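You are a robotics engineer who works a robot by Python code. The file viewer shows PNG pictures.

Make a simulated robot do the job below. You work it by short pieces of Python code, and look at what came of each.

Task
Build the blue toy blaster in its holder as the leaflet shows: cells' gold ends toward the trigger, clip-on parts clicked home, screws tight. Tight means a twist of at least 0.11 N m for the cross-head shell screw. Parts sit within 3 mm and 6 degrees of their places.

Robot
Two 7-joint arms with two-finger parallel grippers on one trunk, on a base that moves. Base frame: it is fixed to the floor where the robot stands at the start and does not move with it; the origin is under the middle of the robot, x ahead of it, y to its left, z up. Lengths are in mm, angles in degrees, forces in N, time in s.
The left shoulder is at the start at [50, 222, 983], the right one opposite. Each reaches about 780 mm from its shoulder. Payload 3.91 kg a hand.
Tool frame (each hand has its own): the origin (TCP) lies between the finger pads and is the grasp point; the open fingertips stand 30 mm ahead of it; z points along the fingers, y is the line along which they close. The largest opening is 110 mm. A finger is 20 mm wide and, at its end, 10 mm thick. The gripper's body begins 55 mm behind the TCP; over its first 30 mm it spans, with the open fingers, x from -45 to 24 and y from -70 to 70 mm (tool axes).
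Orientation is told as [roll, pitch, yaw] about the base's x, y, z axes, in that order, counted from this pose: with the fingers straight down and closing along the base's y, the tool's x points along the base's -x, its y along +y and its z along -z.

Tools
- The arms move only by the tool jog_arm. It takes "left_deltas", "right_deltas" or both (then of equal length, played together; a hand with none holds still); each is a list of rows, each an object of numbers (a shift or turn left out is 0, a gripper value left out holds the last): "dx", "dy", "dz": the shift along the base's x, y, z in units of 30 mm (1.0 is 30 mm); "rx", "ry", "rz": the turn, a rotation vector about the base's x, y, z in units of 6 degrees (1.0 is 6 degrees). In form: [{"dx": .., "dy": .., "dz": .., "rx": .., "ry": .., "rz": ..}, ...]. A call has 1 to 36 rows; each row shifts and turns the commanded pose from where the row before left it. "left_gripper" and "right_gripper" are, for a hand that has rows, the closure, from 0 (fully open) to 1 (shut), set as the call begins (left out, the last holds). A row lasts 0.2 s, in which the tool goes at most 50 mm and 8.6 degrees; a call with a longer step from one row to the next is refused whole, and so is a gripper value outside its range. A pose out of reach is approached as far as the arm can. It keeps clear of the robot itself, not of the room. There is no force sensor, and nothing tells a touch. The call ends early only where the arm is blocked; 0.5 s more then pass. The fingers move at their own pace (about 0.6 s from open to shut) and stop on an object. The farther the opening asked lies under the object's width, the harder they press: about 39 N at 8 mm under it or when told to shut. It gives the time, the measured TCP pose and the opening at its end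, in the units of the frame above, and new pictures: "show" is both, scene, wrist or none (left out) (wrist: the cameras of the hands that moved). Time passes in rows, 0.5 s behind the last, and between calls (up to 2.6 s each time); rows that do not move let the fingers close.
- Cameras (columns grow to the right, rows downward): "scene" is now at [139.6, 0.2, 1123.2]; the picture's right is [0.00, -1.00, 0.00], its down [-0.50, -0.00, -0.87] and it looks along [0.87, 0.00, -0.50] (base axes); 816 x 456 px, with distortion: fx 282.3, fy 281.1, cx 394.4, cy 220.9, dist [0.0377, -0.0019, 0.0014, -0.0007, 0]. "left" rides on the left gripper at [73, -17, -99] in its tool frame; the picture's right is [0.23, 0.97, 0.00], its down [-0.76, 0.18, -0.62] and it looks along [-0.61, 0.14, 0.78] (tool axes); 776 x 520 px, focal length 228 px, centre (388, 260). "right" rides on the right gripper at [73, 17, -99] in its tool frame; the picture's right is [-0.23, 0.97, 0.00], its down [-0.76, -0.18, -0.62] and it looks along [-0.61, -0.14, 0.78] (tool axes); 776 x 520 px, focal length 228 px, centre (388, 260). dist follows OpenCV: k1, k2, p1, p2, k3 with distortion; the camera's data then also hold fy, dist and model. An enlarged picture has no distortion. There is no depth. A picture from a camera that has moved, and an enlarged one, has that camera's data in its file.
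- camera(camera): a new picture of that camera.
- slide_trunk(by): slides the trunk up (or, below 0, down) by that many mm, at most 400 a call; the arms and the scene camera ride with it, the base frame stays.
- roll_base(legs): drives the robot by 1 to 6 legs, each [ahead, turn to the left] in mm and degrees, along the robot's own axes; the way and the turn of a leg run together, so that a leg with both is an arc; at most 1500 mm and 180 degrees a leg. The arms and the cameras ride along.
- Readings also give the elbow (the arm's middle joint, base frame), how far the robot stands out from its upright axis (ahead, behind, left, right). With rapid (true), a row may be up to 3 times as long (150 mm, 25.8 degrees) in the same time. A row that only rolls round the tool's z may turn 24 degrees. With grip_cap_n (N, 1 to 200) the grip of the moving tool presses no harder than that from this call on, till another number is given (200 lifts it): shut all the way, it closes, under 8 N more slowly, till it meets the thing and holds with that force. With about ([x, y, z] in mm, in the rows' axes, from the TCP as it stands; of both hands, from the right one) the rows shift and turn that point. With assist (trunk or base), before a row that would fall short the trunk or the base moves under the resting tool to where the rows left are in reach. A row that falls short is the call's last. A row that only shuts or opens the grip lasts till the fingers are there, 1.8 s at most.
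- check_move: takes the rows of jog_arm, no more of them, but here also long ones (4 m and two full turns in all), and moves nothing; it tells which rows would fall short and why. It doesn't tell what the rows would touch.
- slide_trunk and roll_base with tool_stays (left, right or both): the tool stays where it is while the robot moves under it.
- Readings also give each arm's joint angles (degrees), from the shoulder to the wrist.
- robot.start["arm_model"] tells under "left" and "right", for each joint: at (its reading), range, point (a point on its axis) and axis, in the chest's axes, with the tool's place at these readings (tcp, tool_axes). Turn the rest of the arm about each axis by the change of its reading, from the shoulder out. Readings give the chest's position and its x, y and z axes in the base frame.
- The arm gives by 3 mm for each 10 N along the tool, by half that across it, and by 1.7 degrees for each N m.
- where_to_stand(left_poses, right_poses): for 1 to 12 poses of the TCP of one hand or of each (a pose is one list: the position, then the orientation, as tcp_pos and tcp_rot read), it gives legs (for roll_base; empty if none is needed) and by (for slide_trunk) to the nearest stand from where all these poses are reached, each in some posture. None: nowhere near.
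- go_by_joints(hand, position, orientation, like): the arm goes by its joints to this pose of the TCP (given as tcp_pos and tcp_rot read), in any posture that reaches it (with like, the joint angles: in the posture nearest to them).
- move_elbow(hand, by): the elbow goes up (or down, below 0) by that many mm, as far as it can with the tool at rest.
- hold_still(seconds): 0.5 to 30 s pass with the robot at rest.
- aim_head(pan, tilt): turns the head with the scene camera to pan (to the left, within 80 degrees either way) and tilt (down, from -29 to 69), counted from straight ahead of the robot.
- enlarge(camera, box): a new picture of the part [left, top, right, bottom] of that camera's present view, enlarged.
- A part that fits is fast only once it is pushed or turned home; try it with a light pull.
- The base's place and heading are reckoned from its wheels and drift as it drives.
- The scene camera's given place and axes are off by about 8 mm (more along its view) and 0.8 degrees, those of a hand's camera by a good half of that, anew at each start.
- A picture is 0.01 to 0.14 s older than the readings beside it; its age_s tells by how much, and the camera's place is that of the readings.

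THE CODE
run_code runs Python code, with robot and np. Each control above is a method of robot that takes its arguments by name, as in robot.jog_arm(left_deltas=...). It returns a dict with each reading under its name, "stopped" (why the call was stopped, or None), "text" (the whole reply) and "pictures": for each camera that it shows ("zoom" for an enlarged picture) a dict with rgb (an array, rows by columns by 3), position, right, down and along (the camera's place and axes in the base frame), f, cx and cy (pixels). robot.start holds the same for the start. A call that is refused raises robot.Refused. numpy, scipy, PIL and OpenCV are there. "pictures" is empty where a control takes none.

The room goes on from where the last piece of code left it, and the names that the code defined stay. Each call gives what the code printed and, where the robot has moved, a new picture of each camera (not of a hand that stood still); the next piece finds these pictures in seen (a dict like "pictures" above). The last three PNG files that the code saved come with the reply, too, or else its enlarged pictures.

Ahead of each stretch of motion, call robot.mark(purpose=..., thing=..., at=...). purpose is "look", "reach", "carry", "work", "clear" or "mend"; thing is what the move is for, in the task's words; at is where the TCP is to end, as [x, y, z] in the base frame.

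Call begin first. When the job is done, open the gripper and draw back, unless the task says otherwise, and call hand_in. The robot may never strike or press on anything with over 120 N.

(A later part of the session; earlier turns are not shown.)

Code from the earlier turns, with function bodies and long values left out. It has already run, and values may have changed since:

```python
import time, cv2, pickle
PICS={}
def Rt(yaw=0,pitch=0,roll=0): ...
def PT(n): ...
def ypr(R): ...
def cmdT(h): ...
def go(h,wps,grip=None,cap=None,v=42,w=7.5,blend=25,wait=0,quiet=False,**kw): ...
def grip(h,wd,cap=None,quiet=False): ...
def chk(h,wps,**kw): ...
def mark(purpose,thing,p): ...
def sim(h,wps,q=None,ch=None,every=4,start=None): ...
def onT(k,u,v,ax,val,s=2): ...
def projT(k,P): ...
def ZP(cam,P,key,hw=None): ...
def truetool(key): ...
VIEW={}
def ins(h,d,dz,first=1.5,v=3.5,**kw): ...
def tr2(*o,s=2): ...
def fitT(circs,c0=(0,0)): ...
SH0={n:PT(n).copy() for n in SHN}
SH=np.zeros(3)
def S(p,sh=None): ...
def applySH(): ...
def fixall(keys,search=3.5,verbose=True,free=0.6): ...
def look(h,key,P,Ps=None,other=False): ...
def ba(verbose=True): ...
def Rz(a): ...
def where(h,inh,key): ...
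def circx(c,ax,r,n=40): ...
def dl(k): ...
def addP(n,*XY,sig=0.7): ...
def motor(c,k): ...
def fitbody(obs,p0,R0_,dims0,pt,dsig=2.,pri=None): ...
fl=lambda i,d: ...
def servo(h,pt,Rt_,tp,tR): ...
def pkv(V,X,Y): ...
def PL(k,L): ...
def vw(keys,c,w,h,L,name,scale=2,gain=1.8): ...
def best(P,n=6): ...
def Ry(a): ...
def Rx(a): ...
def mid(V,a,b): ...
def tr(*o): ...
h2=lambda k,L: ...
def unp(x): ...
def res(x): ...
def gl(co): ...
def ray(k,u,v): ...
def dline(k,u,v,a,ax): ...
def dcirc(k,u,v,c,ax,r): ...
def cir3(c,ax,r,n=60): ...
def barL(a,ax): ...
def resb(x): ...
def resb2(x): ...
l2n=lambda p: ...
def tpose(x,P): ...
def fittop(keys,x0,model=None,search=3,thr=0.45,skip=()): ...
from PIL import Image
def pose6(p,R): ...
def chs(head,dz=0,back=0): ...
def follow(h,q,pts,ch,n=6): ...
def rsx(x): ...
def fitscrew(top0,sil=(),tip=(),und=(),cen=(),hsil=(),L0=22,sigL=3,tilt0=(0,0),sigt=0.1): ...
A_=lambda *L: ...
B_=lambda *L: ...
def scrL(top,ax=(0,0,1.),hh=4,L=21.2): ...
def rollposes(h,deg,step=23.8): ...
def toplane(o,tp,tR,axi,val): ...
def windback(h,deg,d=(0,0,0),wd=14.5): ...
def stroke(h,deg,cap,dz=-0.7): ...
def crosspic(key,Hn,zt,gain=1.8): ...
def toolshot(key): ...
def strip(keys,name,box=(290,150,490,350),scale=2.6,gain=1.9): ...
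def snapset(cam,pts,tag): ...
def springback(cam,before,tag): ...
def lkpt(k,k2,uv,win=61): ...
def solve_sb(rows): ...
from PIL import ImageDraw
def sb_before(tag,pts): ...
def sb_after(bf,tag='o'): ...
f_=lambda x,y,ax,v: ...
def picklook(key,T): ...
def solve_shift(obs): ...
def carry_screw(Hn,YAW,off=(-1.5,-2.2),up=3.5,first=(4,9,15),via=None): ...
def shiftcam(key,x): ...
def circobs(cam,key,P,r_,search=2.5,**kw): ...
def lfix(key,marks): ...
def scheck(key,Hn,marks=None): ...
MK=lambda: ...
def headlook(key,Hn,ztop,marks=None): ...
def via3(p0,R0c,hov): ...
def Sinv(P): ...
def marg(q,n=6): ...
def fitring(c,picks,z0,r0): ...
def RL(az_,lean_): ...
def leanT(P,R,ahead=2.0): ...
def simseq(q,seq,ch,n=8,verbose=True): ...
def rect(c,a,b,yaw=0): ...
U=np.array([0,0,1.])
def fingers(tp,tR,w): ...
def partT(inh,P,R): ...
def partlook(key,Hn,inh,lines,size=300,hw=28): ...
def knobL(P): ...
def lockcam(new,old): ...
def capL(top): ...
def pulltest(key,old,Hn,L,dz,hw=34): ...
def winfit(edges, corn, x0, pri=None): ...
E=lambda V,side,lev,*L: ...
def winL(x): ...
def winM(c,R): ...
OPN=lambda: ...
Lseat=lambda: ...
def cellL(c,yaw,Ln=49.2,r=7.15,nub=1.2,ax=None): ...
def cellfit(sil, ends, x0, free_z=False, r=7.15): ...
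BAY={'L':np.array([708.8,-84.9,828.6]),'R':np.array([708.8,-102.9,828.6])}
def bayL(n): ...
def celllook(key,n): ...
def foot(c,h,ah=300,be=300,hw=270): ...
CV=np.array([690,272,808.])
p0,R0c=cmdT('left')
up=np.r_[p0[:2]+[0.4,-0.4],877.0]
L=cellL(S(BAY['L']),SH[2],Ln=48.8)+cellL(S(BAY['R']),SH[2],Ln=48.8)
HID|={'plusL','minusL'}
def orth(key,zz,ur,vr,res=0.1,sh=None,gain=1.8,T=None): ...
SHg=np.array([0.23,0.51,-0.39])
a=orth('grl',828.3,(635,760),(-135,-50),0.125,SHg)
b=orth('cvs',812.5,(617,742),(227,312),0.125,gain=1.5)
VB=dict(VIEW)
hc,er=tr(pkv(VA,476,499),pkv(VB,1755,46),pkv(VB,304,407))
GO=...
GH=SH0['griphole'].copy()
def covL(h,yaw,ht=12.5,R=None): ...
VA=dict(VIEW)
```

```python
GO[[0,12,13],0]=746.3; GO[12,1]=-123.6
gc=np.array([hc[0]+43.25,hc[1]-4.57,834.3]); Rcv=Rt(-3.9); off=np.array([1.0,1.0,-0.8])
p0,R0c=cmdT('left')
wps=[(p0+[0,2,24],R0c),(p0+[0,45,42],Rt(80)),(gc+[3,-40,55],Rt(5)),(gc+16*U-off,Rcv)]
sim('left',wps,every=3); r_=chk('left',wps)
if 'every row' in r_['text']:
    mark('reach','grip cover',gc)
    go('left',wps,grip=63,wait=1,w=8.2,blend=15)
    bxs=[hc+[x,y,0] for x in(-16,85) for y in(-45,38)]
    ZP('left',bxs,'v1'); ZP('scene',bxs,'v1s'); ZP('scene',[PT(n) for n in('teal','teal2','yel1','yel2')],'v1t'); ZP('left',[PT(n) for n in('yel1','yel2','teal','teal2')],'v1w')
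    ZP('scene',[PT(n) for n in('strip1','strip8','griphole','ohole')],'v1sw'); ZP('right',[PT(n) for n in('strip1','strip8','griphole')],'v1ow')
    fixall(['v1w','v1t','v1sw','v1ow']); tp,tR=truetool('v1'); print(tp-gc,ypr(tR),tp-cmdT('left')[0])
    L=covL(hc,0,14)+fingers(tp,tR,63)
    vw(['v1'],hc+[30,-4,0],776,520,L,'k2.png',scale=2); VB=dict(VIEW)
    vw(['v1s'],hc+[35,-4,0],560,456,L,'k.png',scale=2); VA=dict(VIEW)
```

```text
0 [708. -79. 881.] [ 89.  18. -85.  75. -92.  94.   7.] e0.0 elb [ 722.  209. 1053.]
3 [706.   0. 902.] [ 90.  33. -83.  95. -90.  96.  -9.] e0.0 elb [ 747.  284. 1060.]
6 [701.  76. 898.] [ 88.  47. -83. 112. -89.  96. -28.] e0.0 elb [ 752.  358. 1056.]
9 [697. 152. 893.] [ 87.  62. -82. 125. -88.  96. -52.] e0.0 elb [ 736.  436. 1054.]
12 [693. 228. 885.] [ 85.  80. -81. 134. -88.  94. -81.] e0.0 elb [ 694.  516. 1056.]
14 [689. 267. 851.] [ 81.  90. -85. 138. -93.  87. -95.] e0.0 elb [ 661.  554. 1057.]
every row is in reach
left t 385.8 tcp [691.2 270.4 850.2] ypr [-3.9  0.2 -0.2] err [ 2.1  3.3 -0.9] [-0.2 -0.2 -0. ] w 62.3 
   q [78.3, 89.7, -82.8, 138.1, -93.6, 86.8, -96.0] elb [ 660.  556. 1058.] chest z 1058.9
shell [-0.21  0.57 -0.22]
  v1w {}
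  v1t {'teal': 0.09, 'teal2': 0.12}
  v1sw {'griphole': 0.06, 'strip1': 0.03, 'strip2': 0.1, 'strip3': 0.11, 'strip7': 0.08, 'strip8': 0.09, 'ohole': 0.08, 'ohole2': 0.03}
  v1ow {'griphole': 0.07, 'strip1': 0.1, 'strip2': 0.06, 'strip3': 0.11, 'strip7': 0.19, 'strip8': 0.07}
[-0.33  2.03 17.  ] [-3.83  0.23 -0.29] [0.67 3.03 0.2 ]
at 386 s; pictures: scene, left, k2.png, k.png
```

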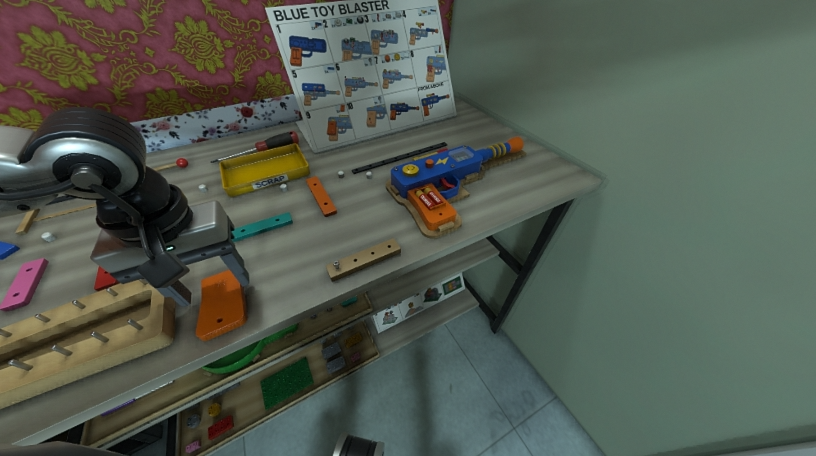

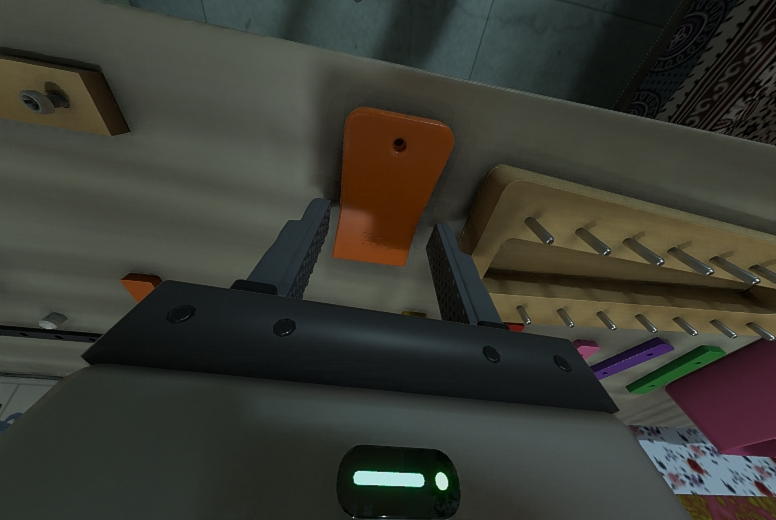

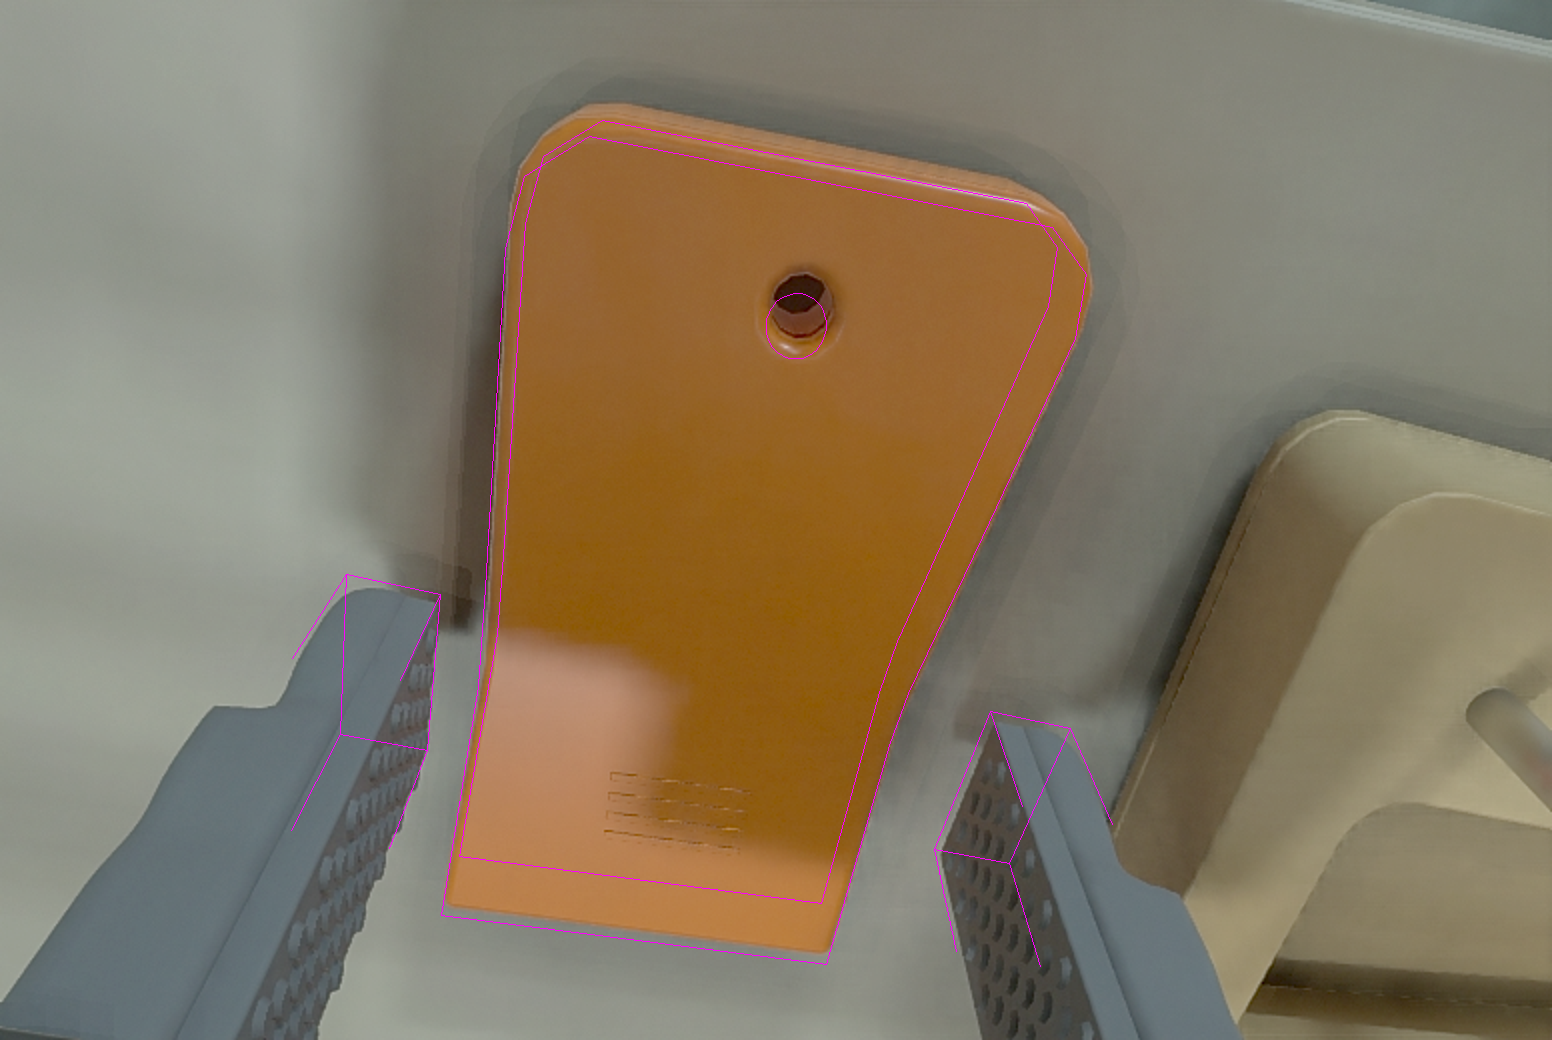

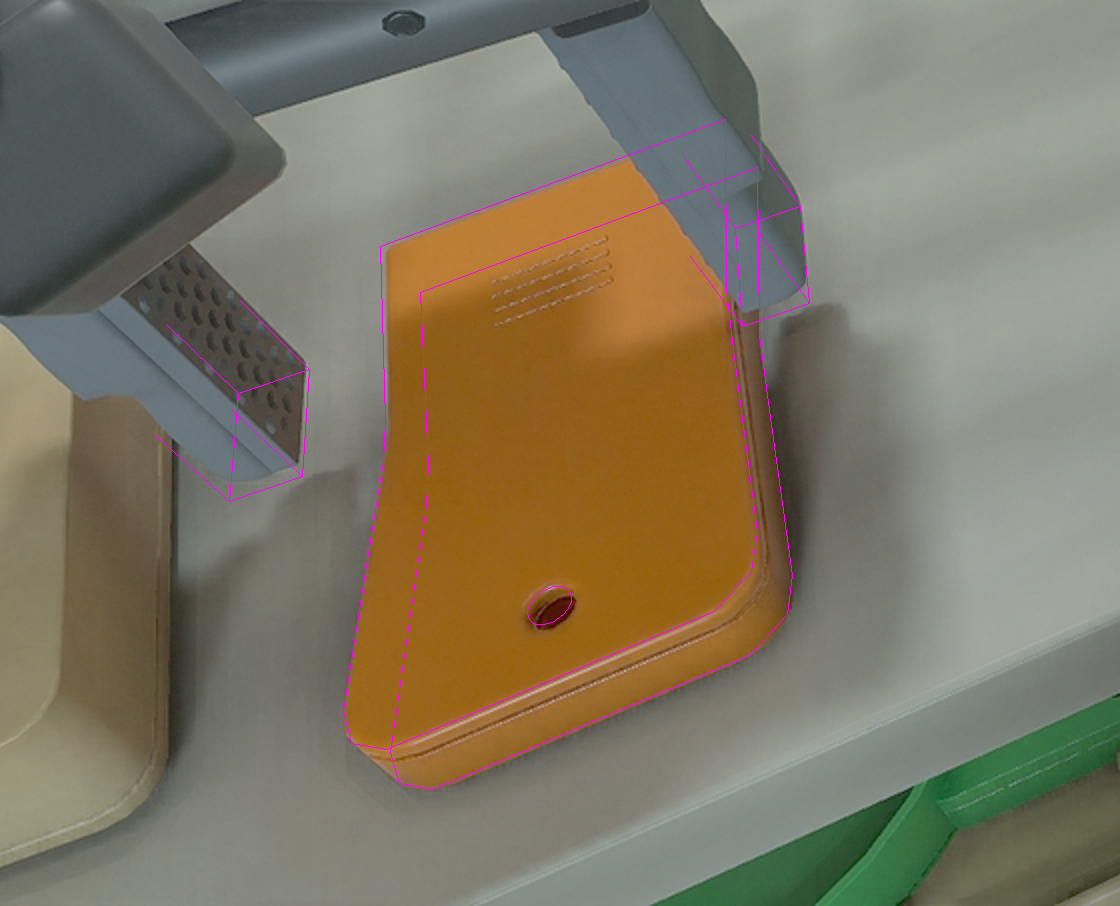

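```python
pg=cmdT('left')[0]+(gc-(tp+[1.4,0,0.3]))+[0,0.5,0]
go('left',[(pg+9*U,Rcv),(pg,Rcv)],v=11,blend=3,wait=1,quiet=True)
grip('left',0,cap=30)
ZP('left',bxs,'v2'); ZP('scene',bxs,'v2s'); tp,tR=truetool('v2'); print(tp-gc,ypr(tR))
L=covL(hc,0,14)+fingers(tp,tR,51.4)
vw(['v2'],hc+[30,-4,0],776,520,L,'k2.png',scale=2); VB=dict(VIEW)
vw(['v2s'],hc+[35,-4,0],560,456,L,'k.png',scale=2); VA=dict(VIEW)
```

```text
left t 387.7 tcp [689.4 266.  830.3] ypr [-4.1  0.2 -0.1] err [ 1.5  0.4 -3.5] [-0.1 -0.2 -0.2] w 51.6 
   q [75.5, 88.5, -84.7, 137.7, -97.3, 84.0, -95.2] elb [ 662.  553. 1052.] chest z 1058.9
[-0.71 -1.83 -1.84] [-4.14  0.17 -0.08]
at 388 s; pictures: scene, left, k2.png, k.png
```

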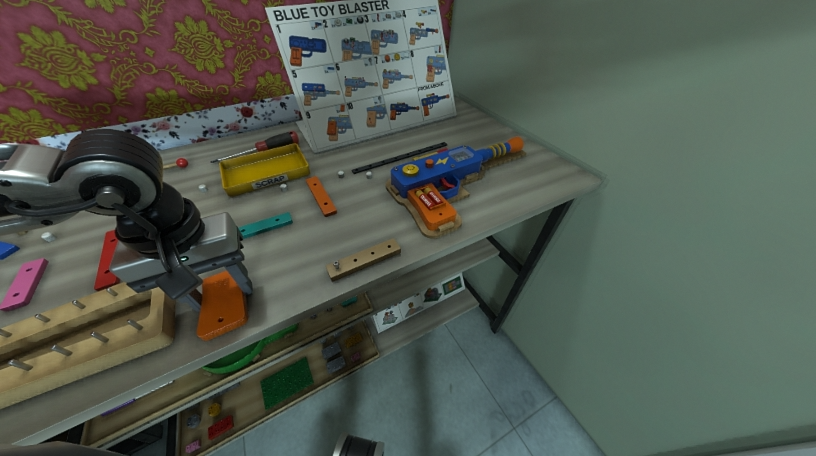

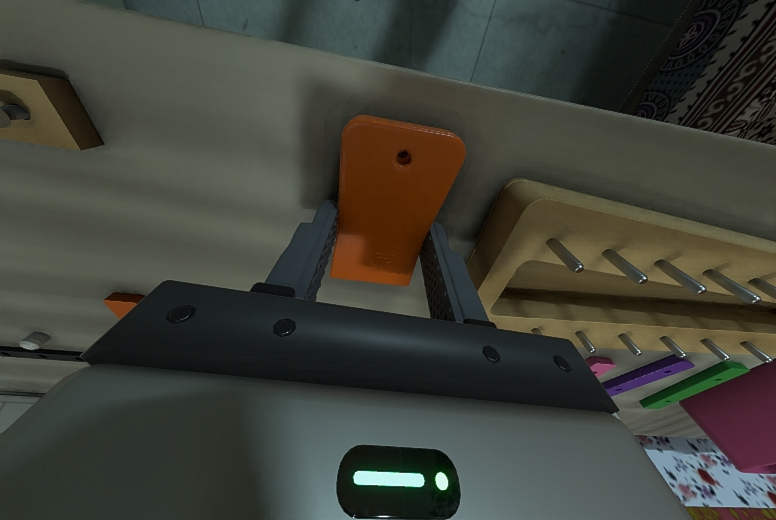

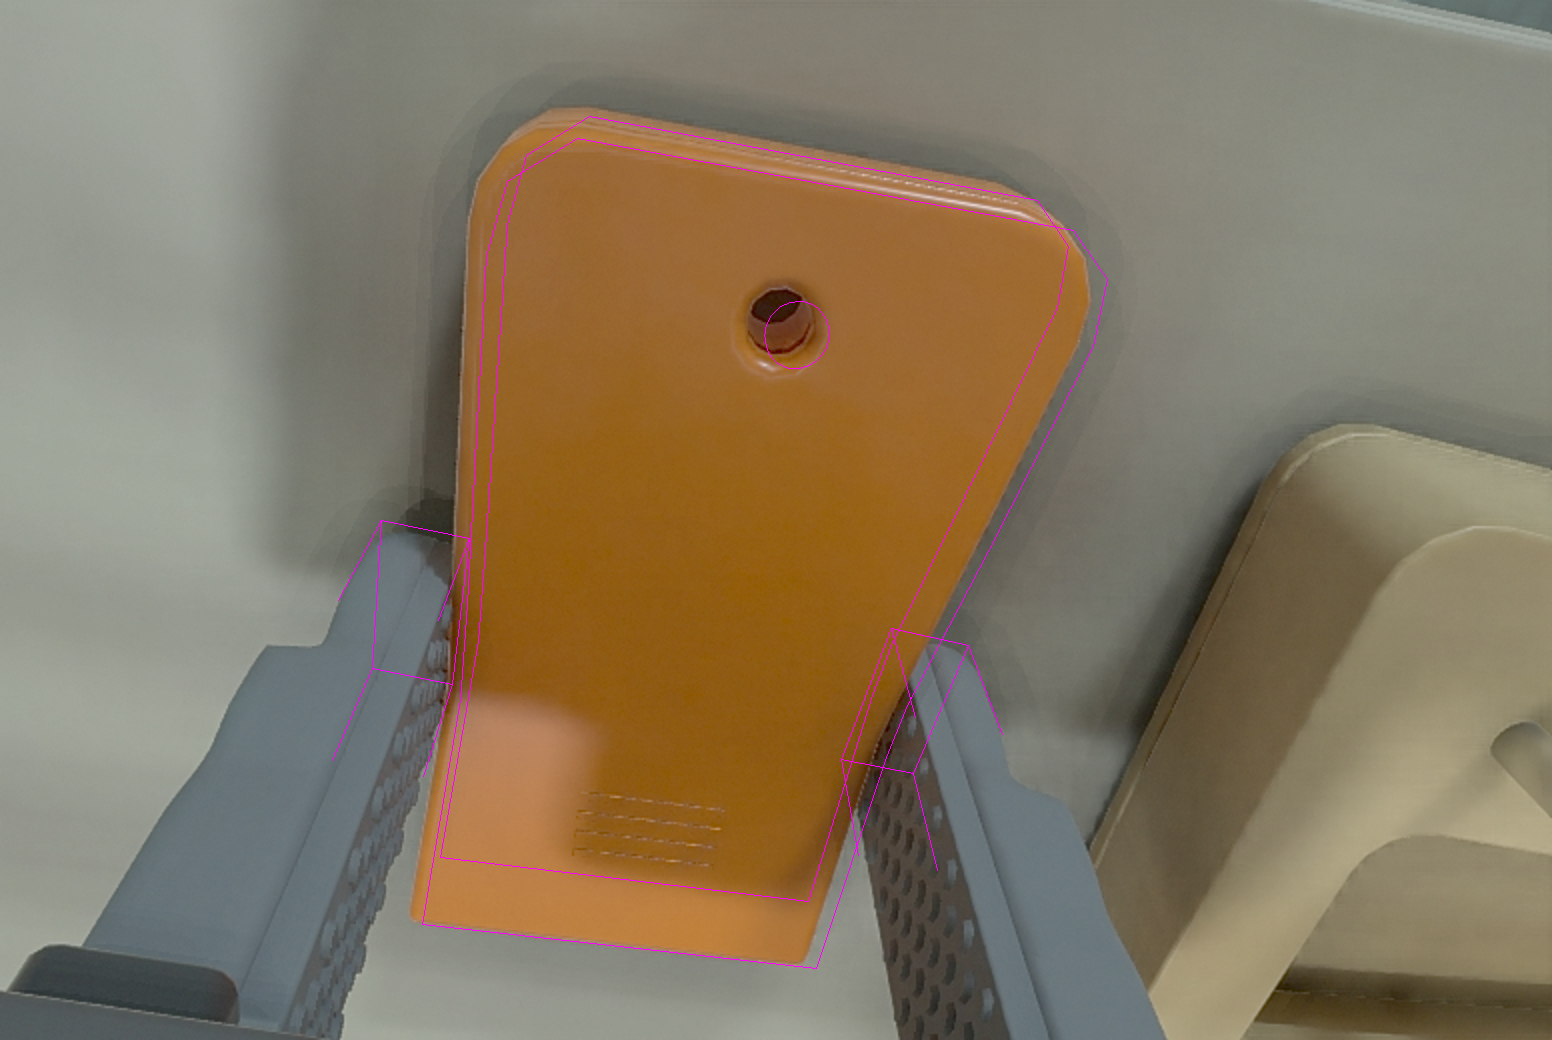

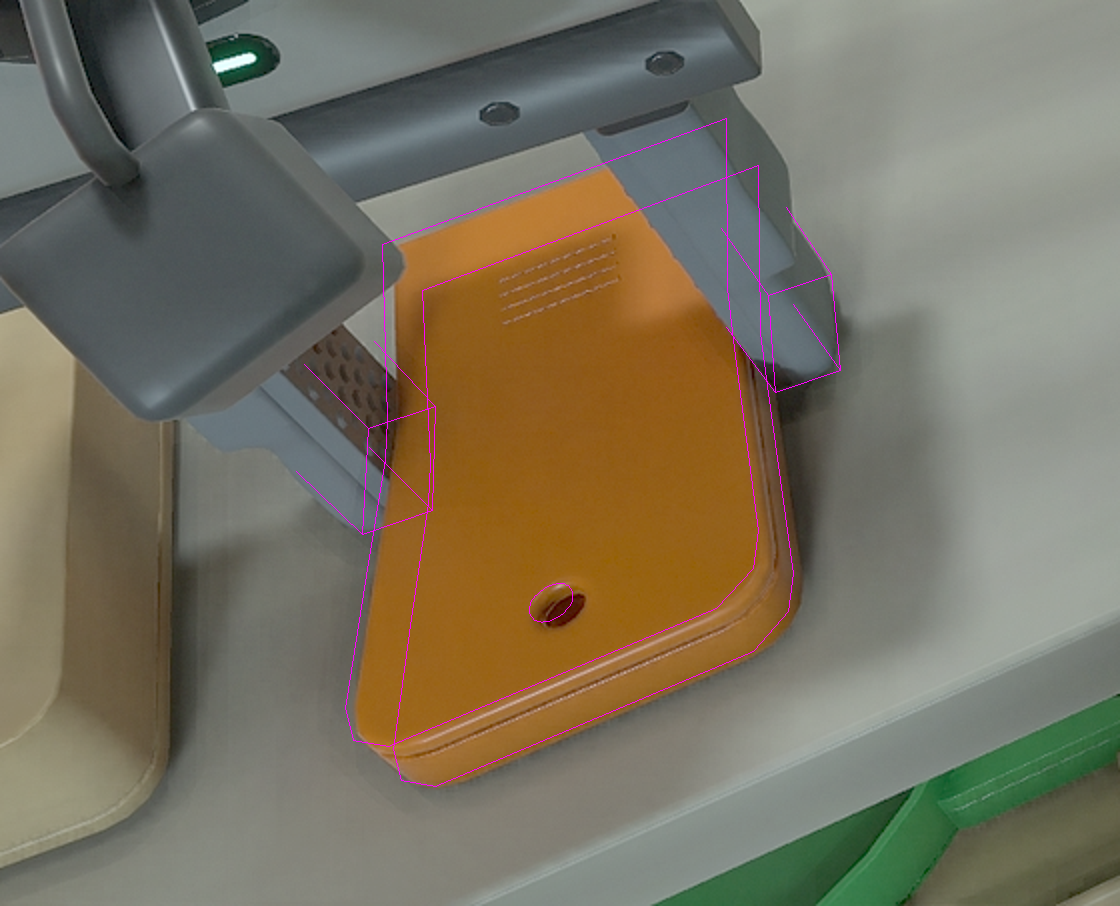

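```python
Ph=onT(*pkv(VB,778,330),2,814.3,1); cov_p=tR.T@(Ph-tp)
ea=onT(*pkv(VB,420,920),2,813.6,1); eb=onT(*pkv(VB,800,963),2,813.6,1); ec=onT(*pkv(VB,600,109),2,800.8,1); ed_=onT(*pkv(VB,990,183),2,800.8,1)
yw=[np.degrees(np.arctan2(-(b-a)[0],(b-a)[1])) for a,b in((ea,eb),(ec,ed_))]; print(cov_p,yw,ea-Ph,eb-Ph,ec-Ph)
cov_R=tR.T@Rz(np.mean(yw))
Rcv2=Rt(ypr(tR)[0]-np.mean(yw)+SH[2]+0.1)
GHt=GH+[0,0,14.0]
hov=partT(cov_p,S(GHt)+[-0.5,0,11.3],Rcv2)-[1.3,1.0,-0.8]
p0,R0c=cmdT('left')
wps=[(p0+[0,-2,22],R0c),(p0+[3,-40,62],R0c),(hov+[-4,35,24],Rcv2),(hov+[-1,2,10],Rcv2),(hov,Rcv2)]
print(hov); mark('carry','grip cover',hov-11*U)
go('left',wps,wait=1,blend=12)
def covlook(key):
    H=S(GHt); bx=[H+[x,y,z_] for x in(-18,88) for y in(-40,32) for z_ in(-14,12)]
    tp,tR=look('left',key,bx,other=True); h=tp+tR@cov_p; Rr=tR@cov_R
    print('cover hole - place',(h-S(GHt)).round(2),'yaw',np.degrees(np.arctan2(Rr[1,0],Rr[0,0]))-SH[2],'tilt',np.degrees(Rr[:2,2]).round(2),'true-cmd',(tp-cmdT('left')[0]).round(2)); return tp,tR,h,Rr
HID.add('griphole')
tp,tR,h,Rr=covlook('v3')
gripL=lambda:[S(np.c_[GO,np.full(len(GO),828.3)]),cir3(S(GH),U,2.85)]
L=covL(h,0,14,Rr)+gripL()
vw(['v3'],h+[30,-4,-5],776,520,L,'k2.png',scale=2); VB=dict(VIEW)
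vw(['v3s','v3o'],h+[32,-4,-8],500,456,L,'k.png',scale=1.9); VA=dict(VIEW)
```

```text
[43.03  1.42 18.03] [np.float64(-0.012398126754849595), np.float64(-0.23700600136300903)] [ 81.75 -32.79  -0.7 ] [81.76 19.66 -0.7 ] [-13.3  -18.99 -13.5 ]
[705.79 -93.98 872.44]
left t 390.5 tcp [705.8 -95.3 873.6] ypr [-4.1  0.2 -0.1] err [-0.  -1.3  1.2] [-0.1 -0.2  0. ] w 51.1 
   q [86.9, 13.6, -84.3, 70.1, -94.8, 93.5, -88.6] elb [ 713.  192. 1046.] chest z 1058.9
shell [-0.21  0.57 -0.22]
  v3w {'ohole': 0.09, 'teal': 0.11}
  v3sw {'strip7': 0.03, 'strip8': 0.03, 'ohole': 0.05}
  v3ow {'strip2': 0.06, 'strip3': 0.05}
true tool [705.81 -94.98 873.52] [-4.09  0.18 -0.24]
cover hole - place [-1.73 -2.1  13.03] yaw 0.14297484784706554 tilt [-0.01  0.16] true-cmd [ 0.02 -0.99  1.08]
at 391 s; pictures: scene, left, k2.png, k.png
```

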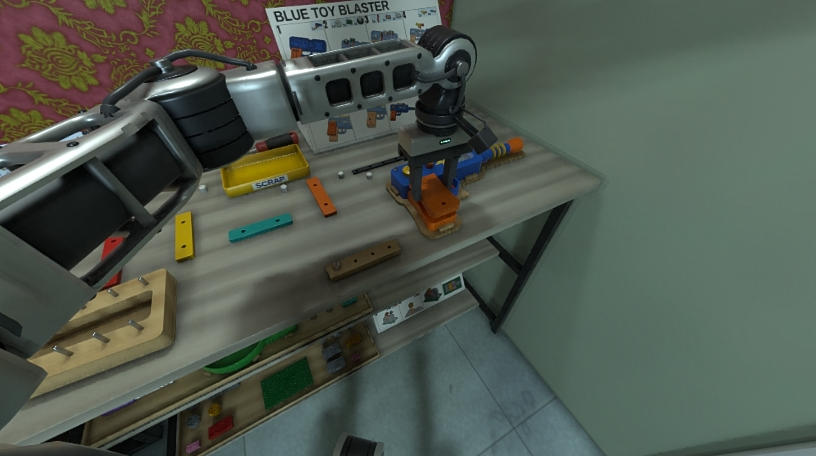

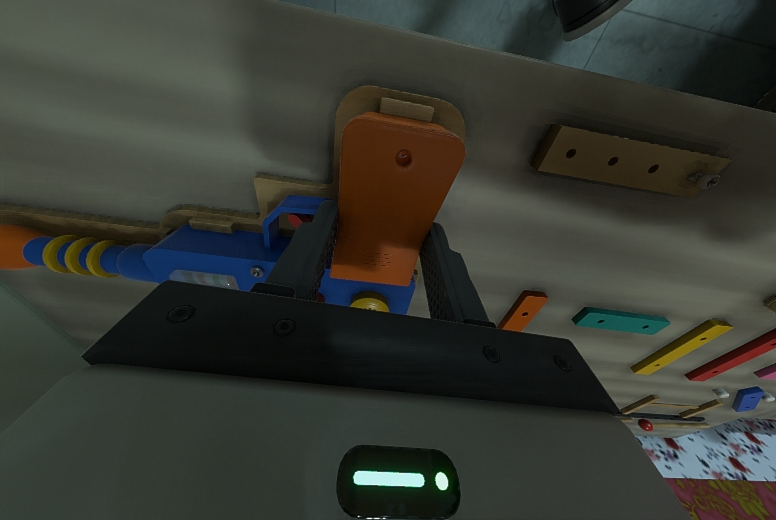

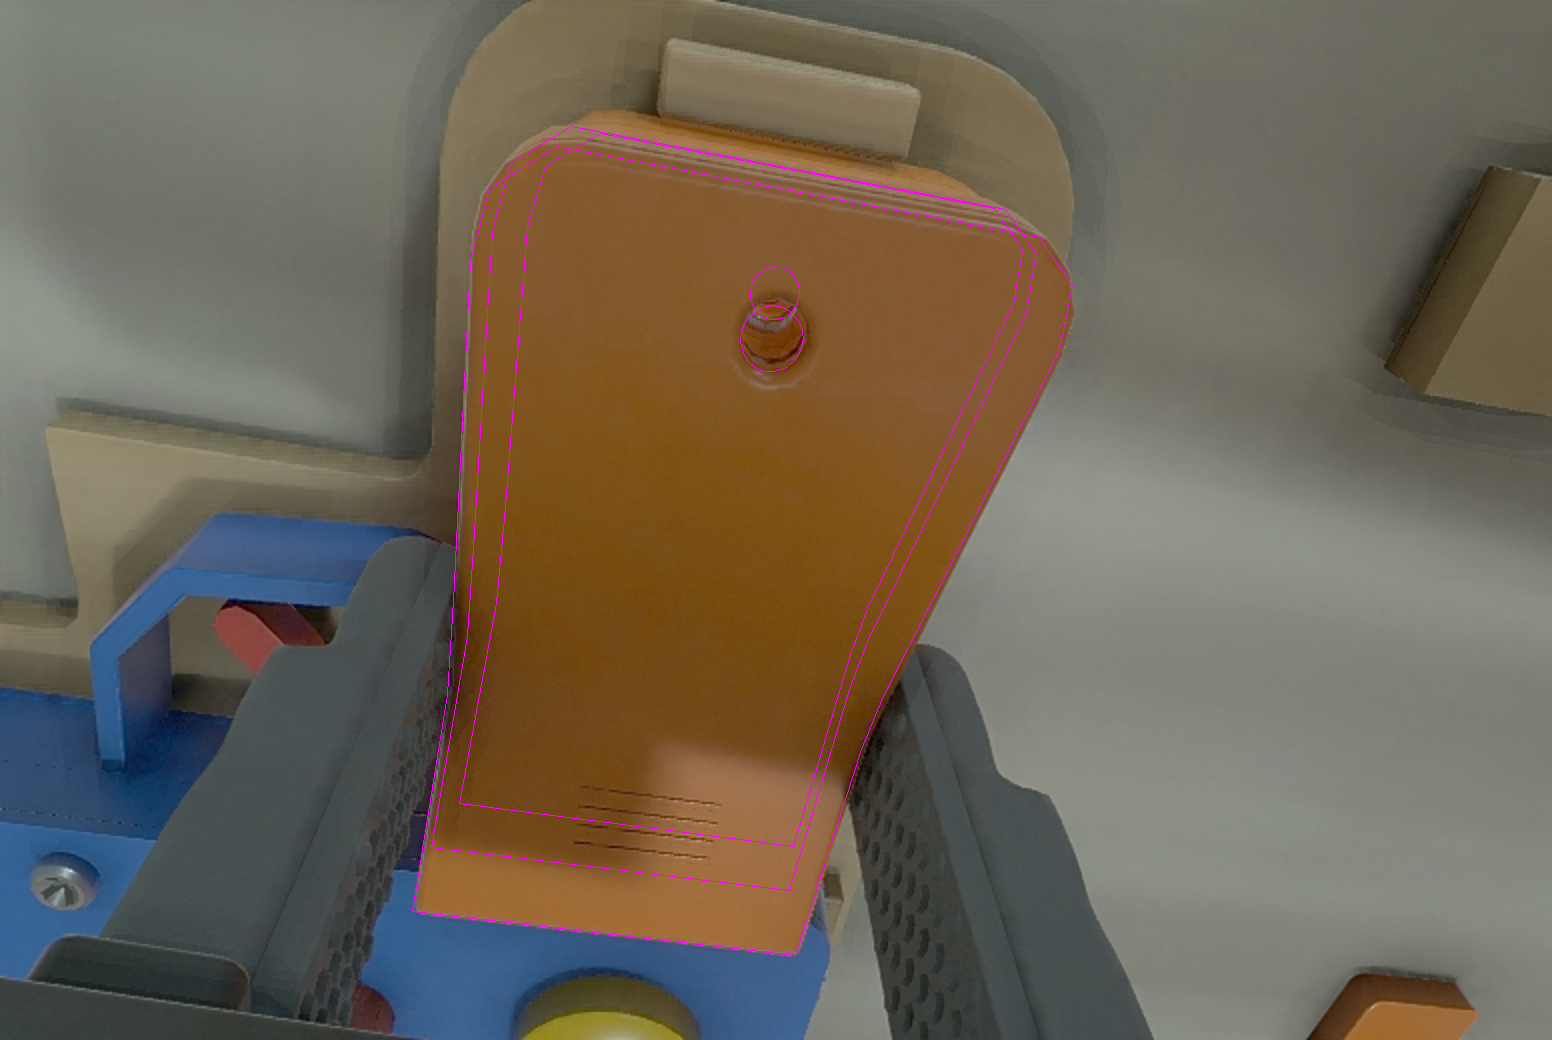

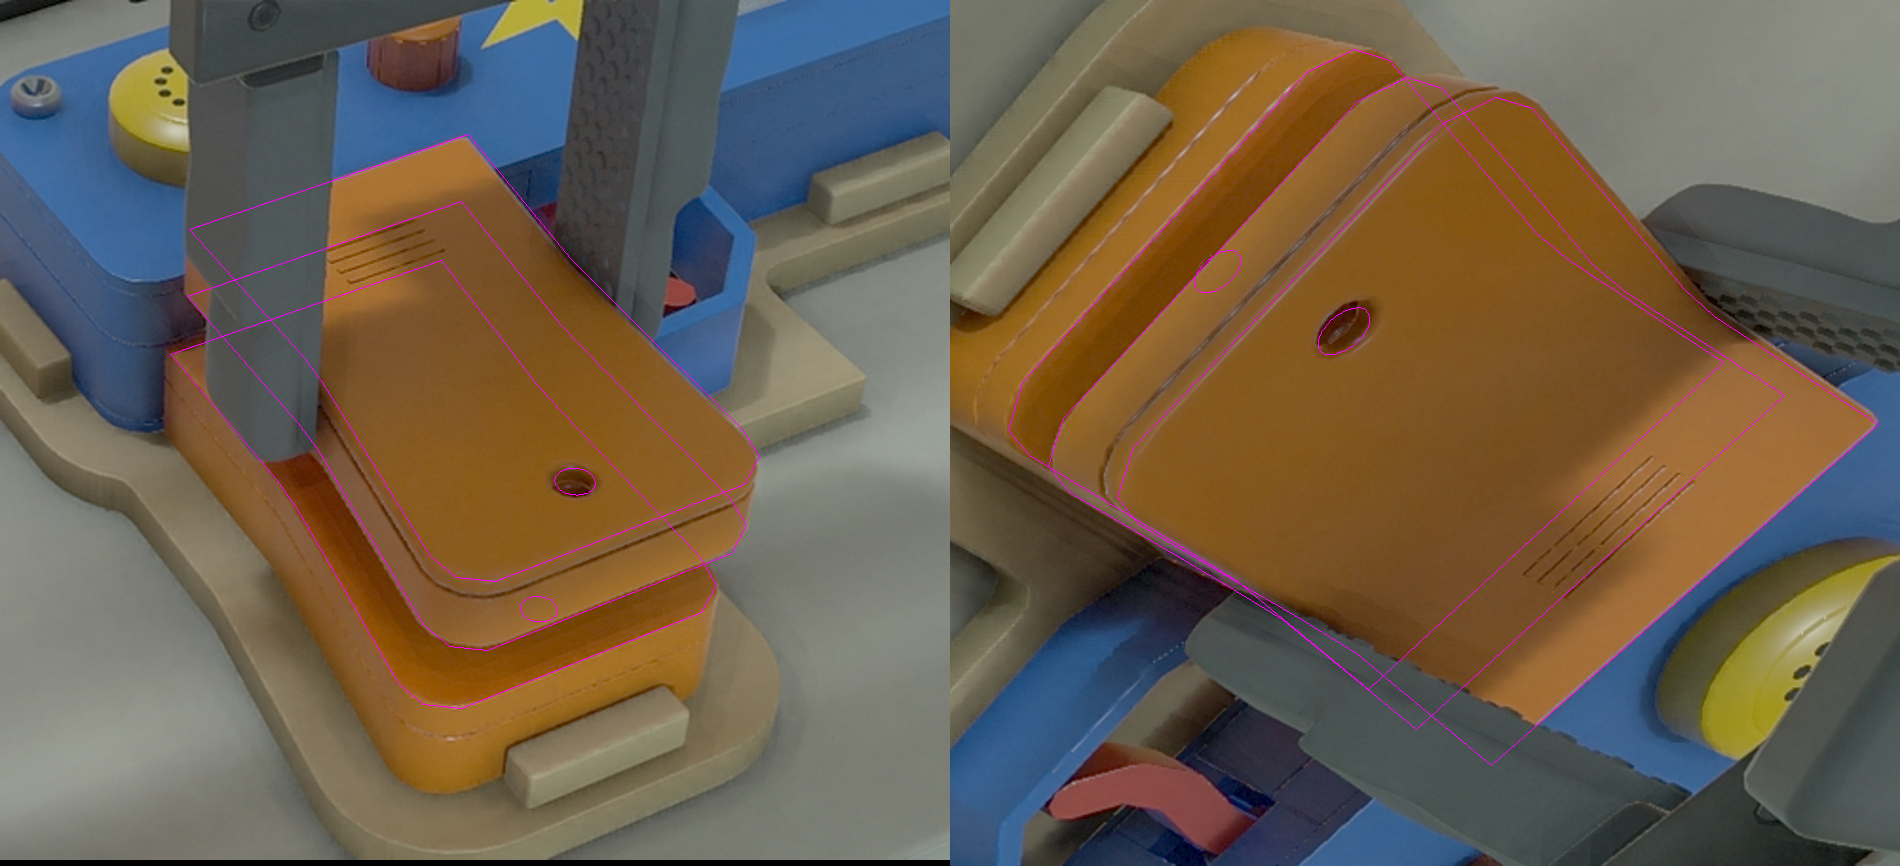

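```python
ins('left',(1.4,1.6),-9.5,first=2.0)
tp,tR,h,Rr=covlook('v4')
L=covL(h,0,14,Rr)+gripL()
vw(['v4'],h+[30,-4,-5],776,520,L,'k2.png',scale=2); VB=dict(VIEW)
vw(['v4s','v4o'],h+[32,-4,-8],500,456,L,'k.png',scale=1.9); VA=dict(VIEW)
```

```text
left t 391.6 tcp [707.2 -93.3 865.1] ypr [-4.1  0.2 -0.3] err [ 0.  -1.   2.2] [-0.3 -0.2  0. ] w 51.1 
   q [86.0, 14.5, -84.5, 70.9, -95.3, 92.6, -88.6] elb [ 712.  196. 1043.] chest z 1059.1
shell [-0.21  0.57 -0.22]
  v4w {'ohole': 0.13, 'teal': 0.14}
  v4sw {'strip7': 0.03, 'strip8': 0.03, 'ohole': 0.05}
  v4ow {'strip2': 0.07, 'strip3': 0.03}
true tool [707.27 -91.68 865.94] [-4.12  0.07 -0.37]
cover hole - place [-0.3   1.18  5.52] yaw 0.11117692323563941 tilt [0.1  0.29] true-cmd [0.08 0.71 3.  ]
at 392 s; pictures: scene, left, k2.png, k.png
```

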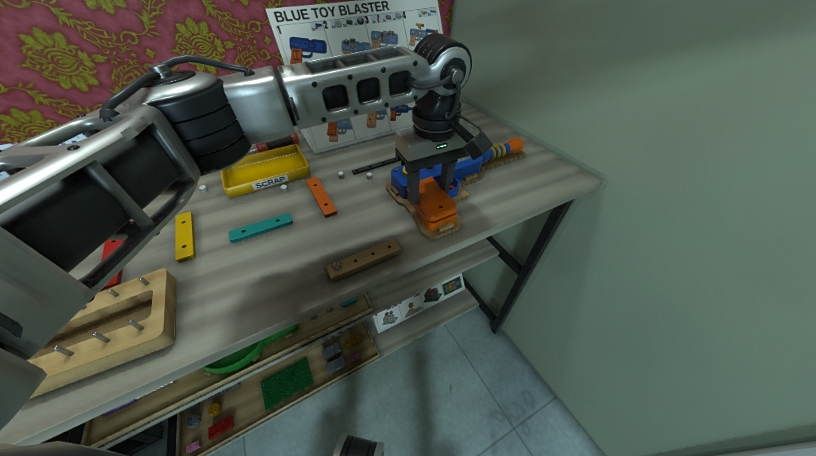

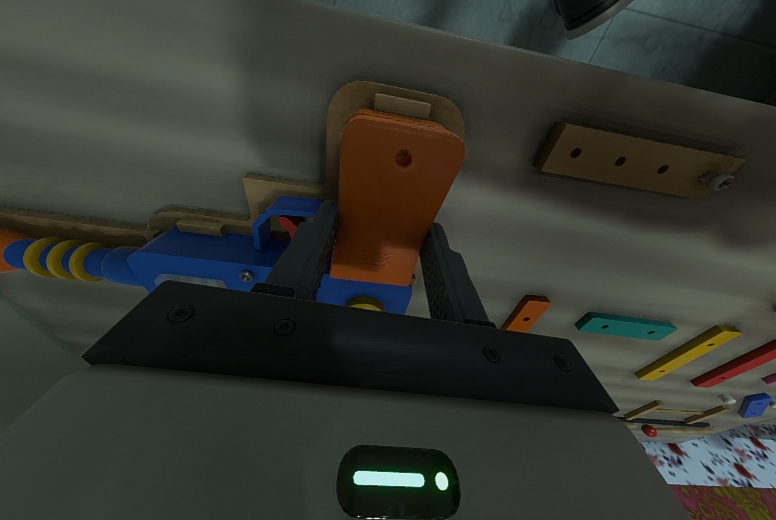

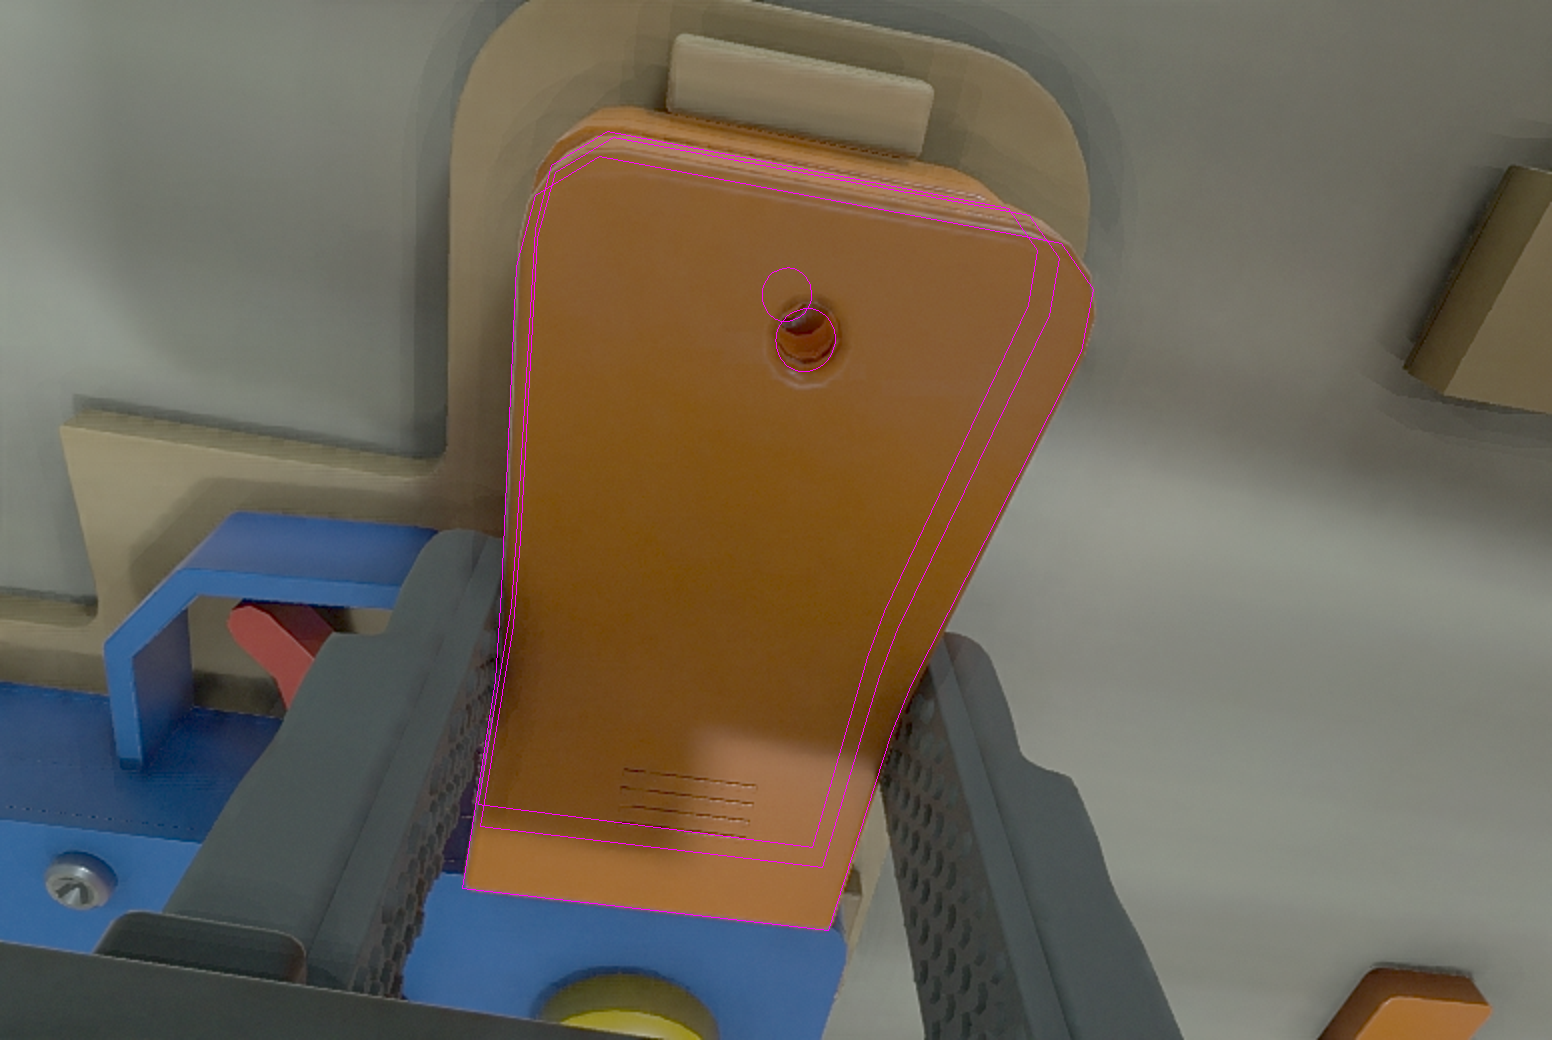

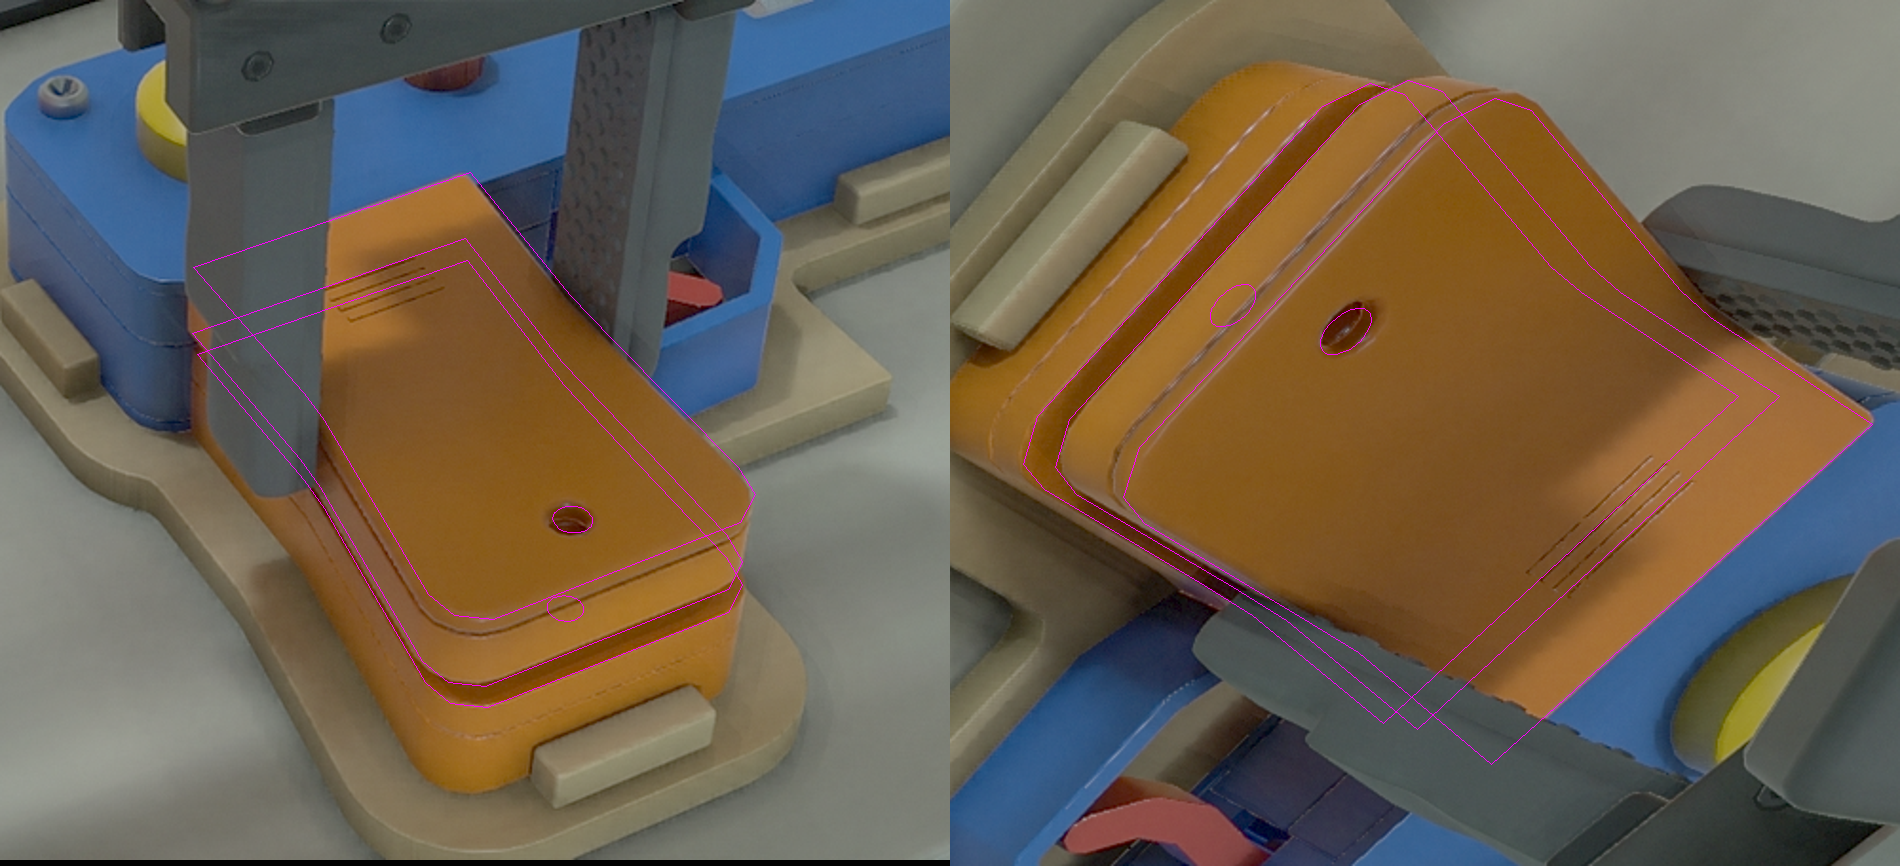

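```python
p0,R0c=cmdT('left')
go('left',[(p0+[0.1,-0.3,2.6],R0c),(p0+[0.3,-1.2,2.6],R0c),(p0+[0.3,-1.2,-1.5],R0c)],v=2.5,blend=0,wait=1)
tp,tR,h,Rr=covlook('v5')
L=covL(h,0,14,Rr)+gripL()
vw(['v5'],h+[30,-4,-5],776,520,L,'k2.png',scale=2); VB=dict(VIEW)
vw(['v5s','v5o'],h+[32,-4,-8],500,456,L,'k.png',scale=1.9); VA=dict(VIEW)
```

```text
left t 392.9 tcp [707.2 -93.6 865. ] ypr [-4.1  0.2 -0.5] err [-0.3  0.   3.6] [-0.5 -0.2  0. ] w 51.1 
   q [86.0, 14.5, -84.5, 70.9, -95.3, 92.5, -88.7] elb [ 712.  196. 1043.] chest z 1059.3
shell [-0.21  0.57 -0.22]
  v5w {'ohole': 0.15}
  v5sw {'strip7': 0.03, 'strip8': 0.03, 'ohole': 0.05}
  v5ow {'strip2': 0.06, 'strip3': 0.05}
true tool [707.7  -91.3  864.97] [-4.14  0.14 -0.44]
cover hole - place [0.15 1.56 4.49] yaw 0.0901094981540416 tilt [0.03 0.36] true-cmd [0.21 2.29 3.53]
at 393 s; pictures: scene, k2.png, k.png
```

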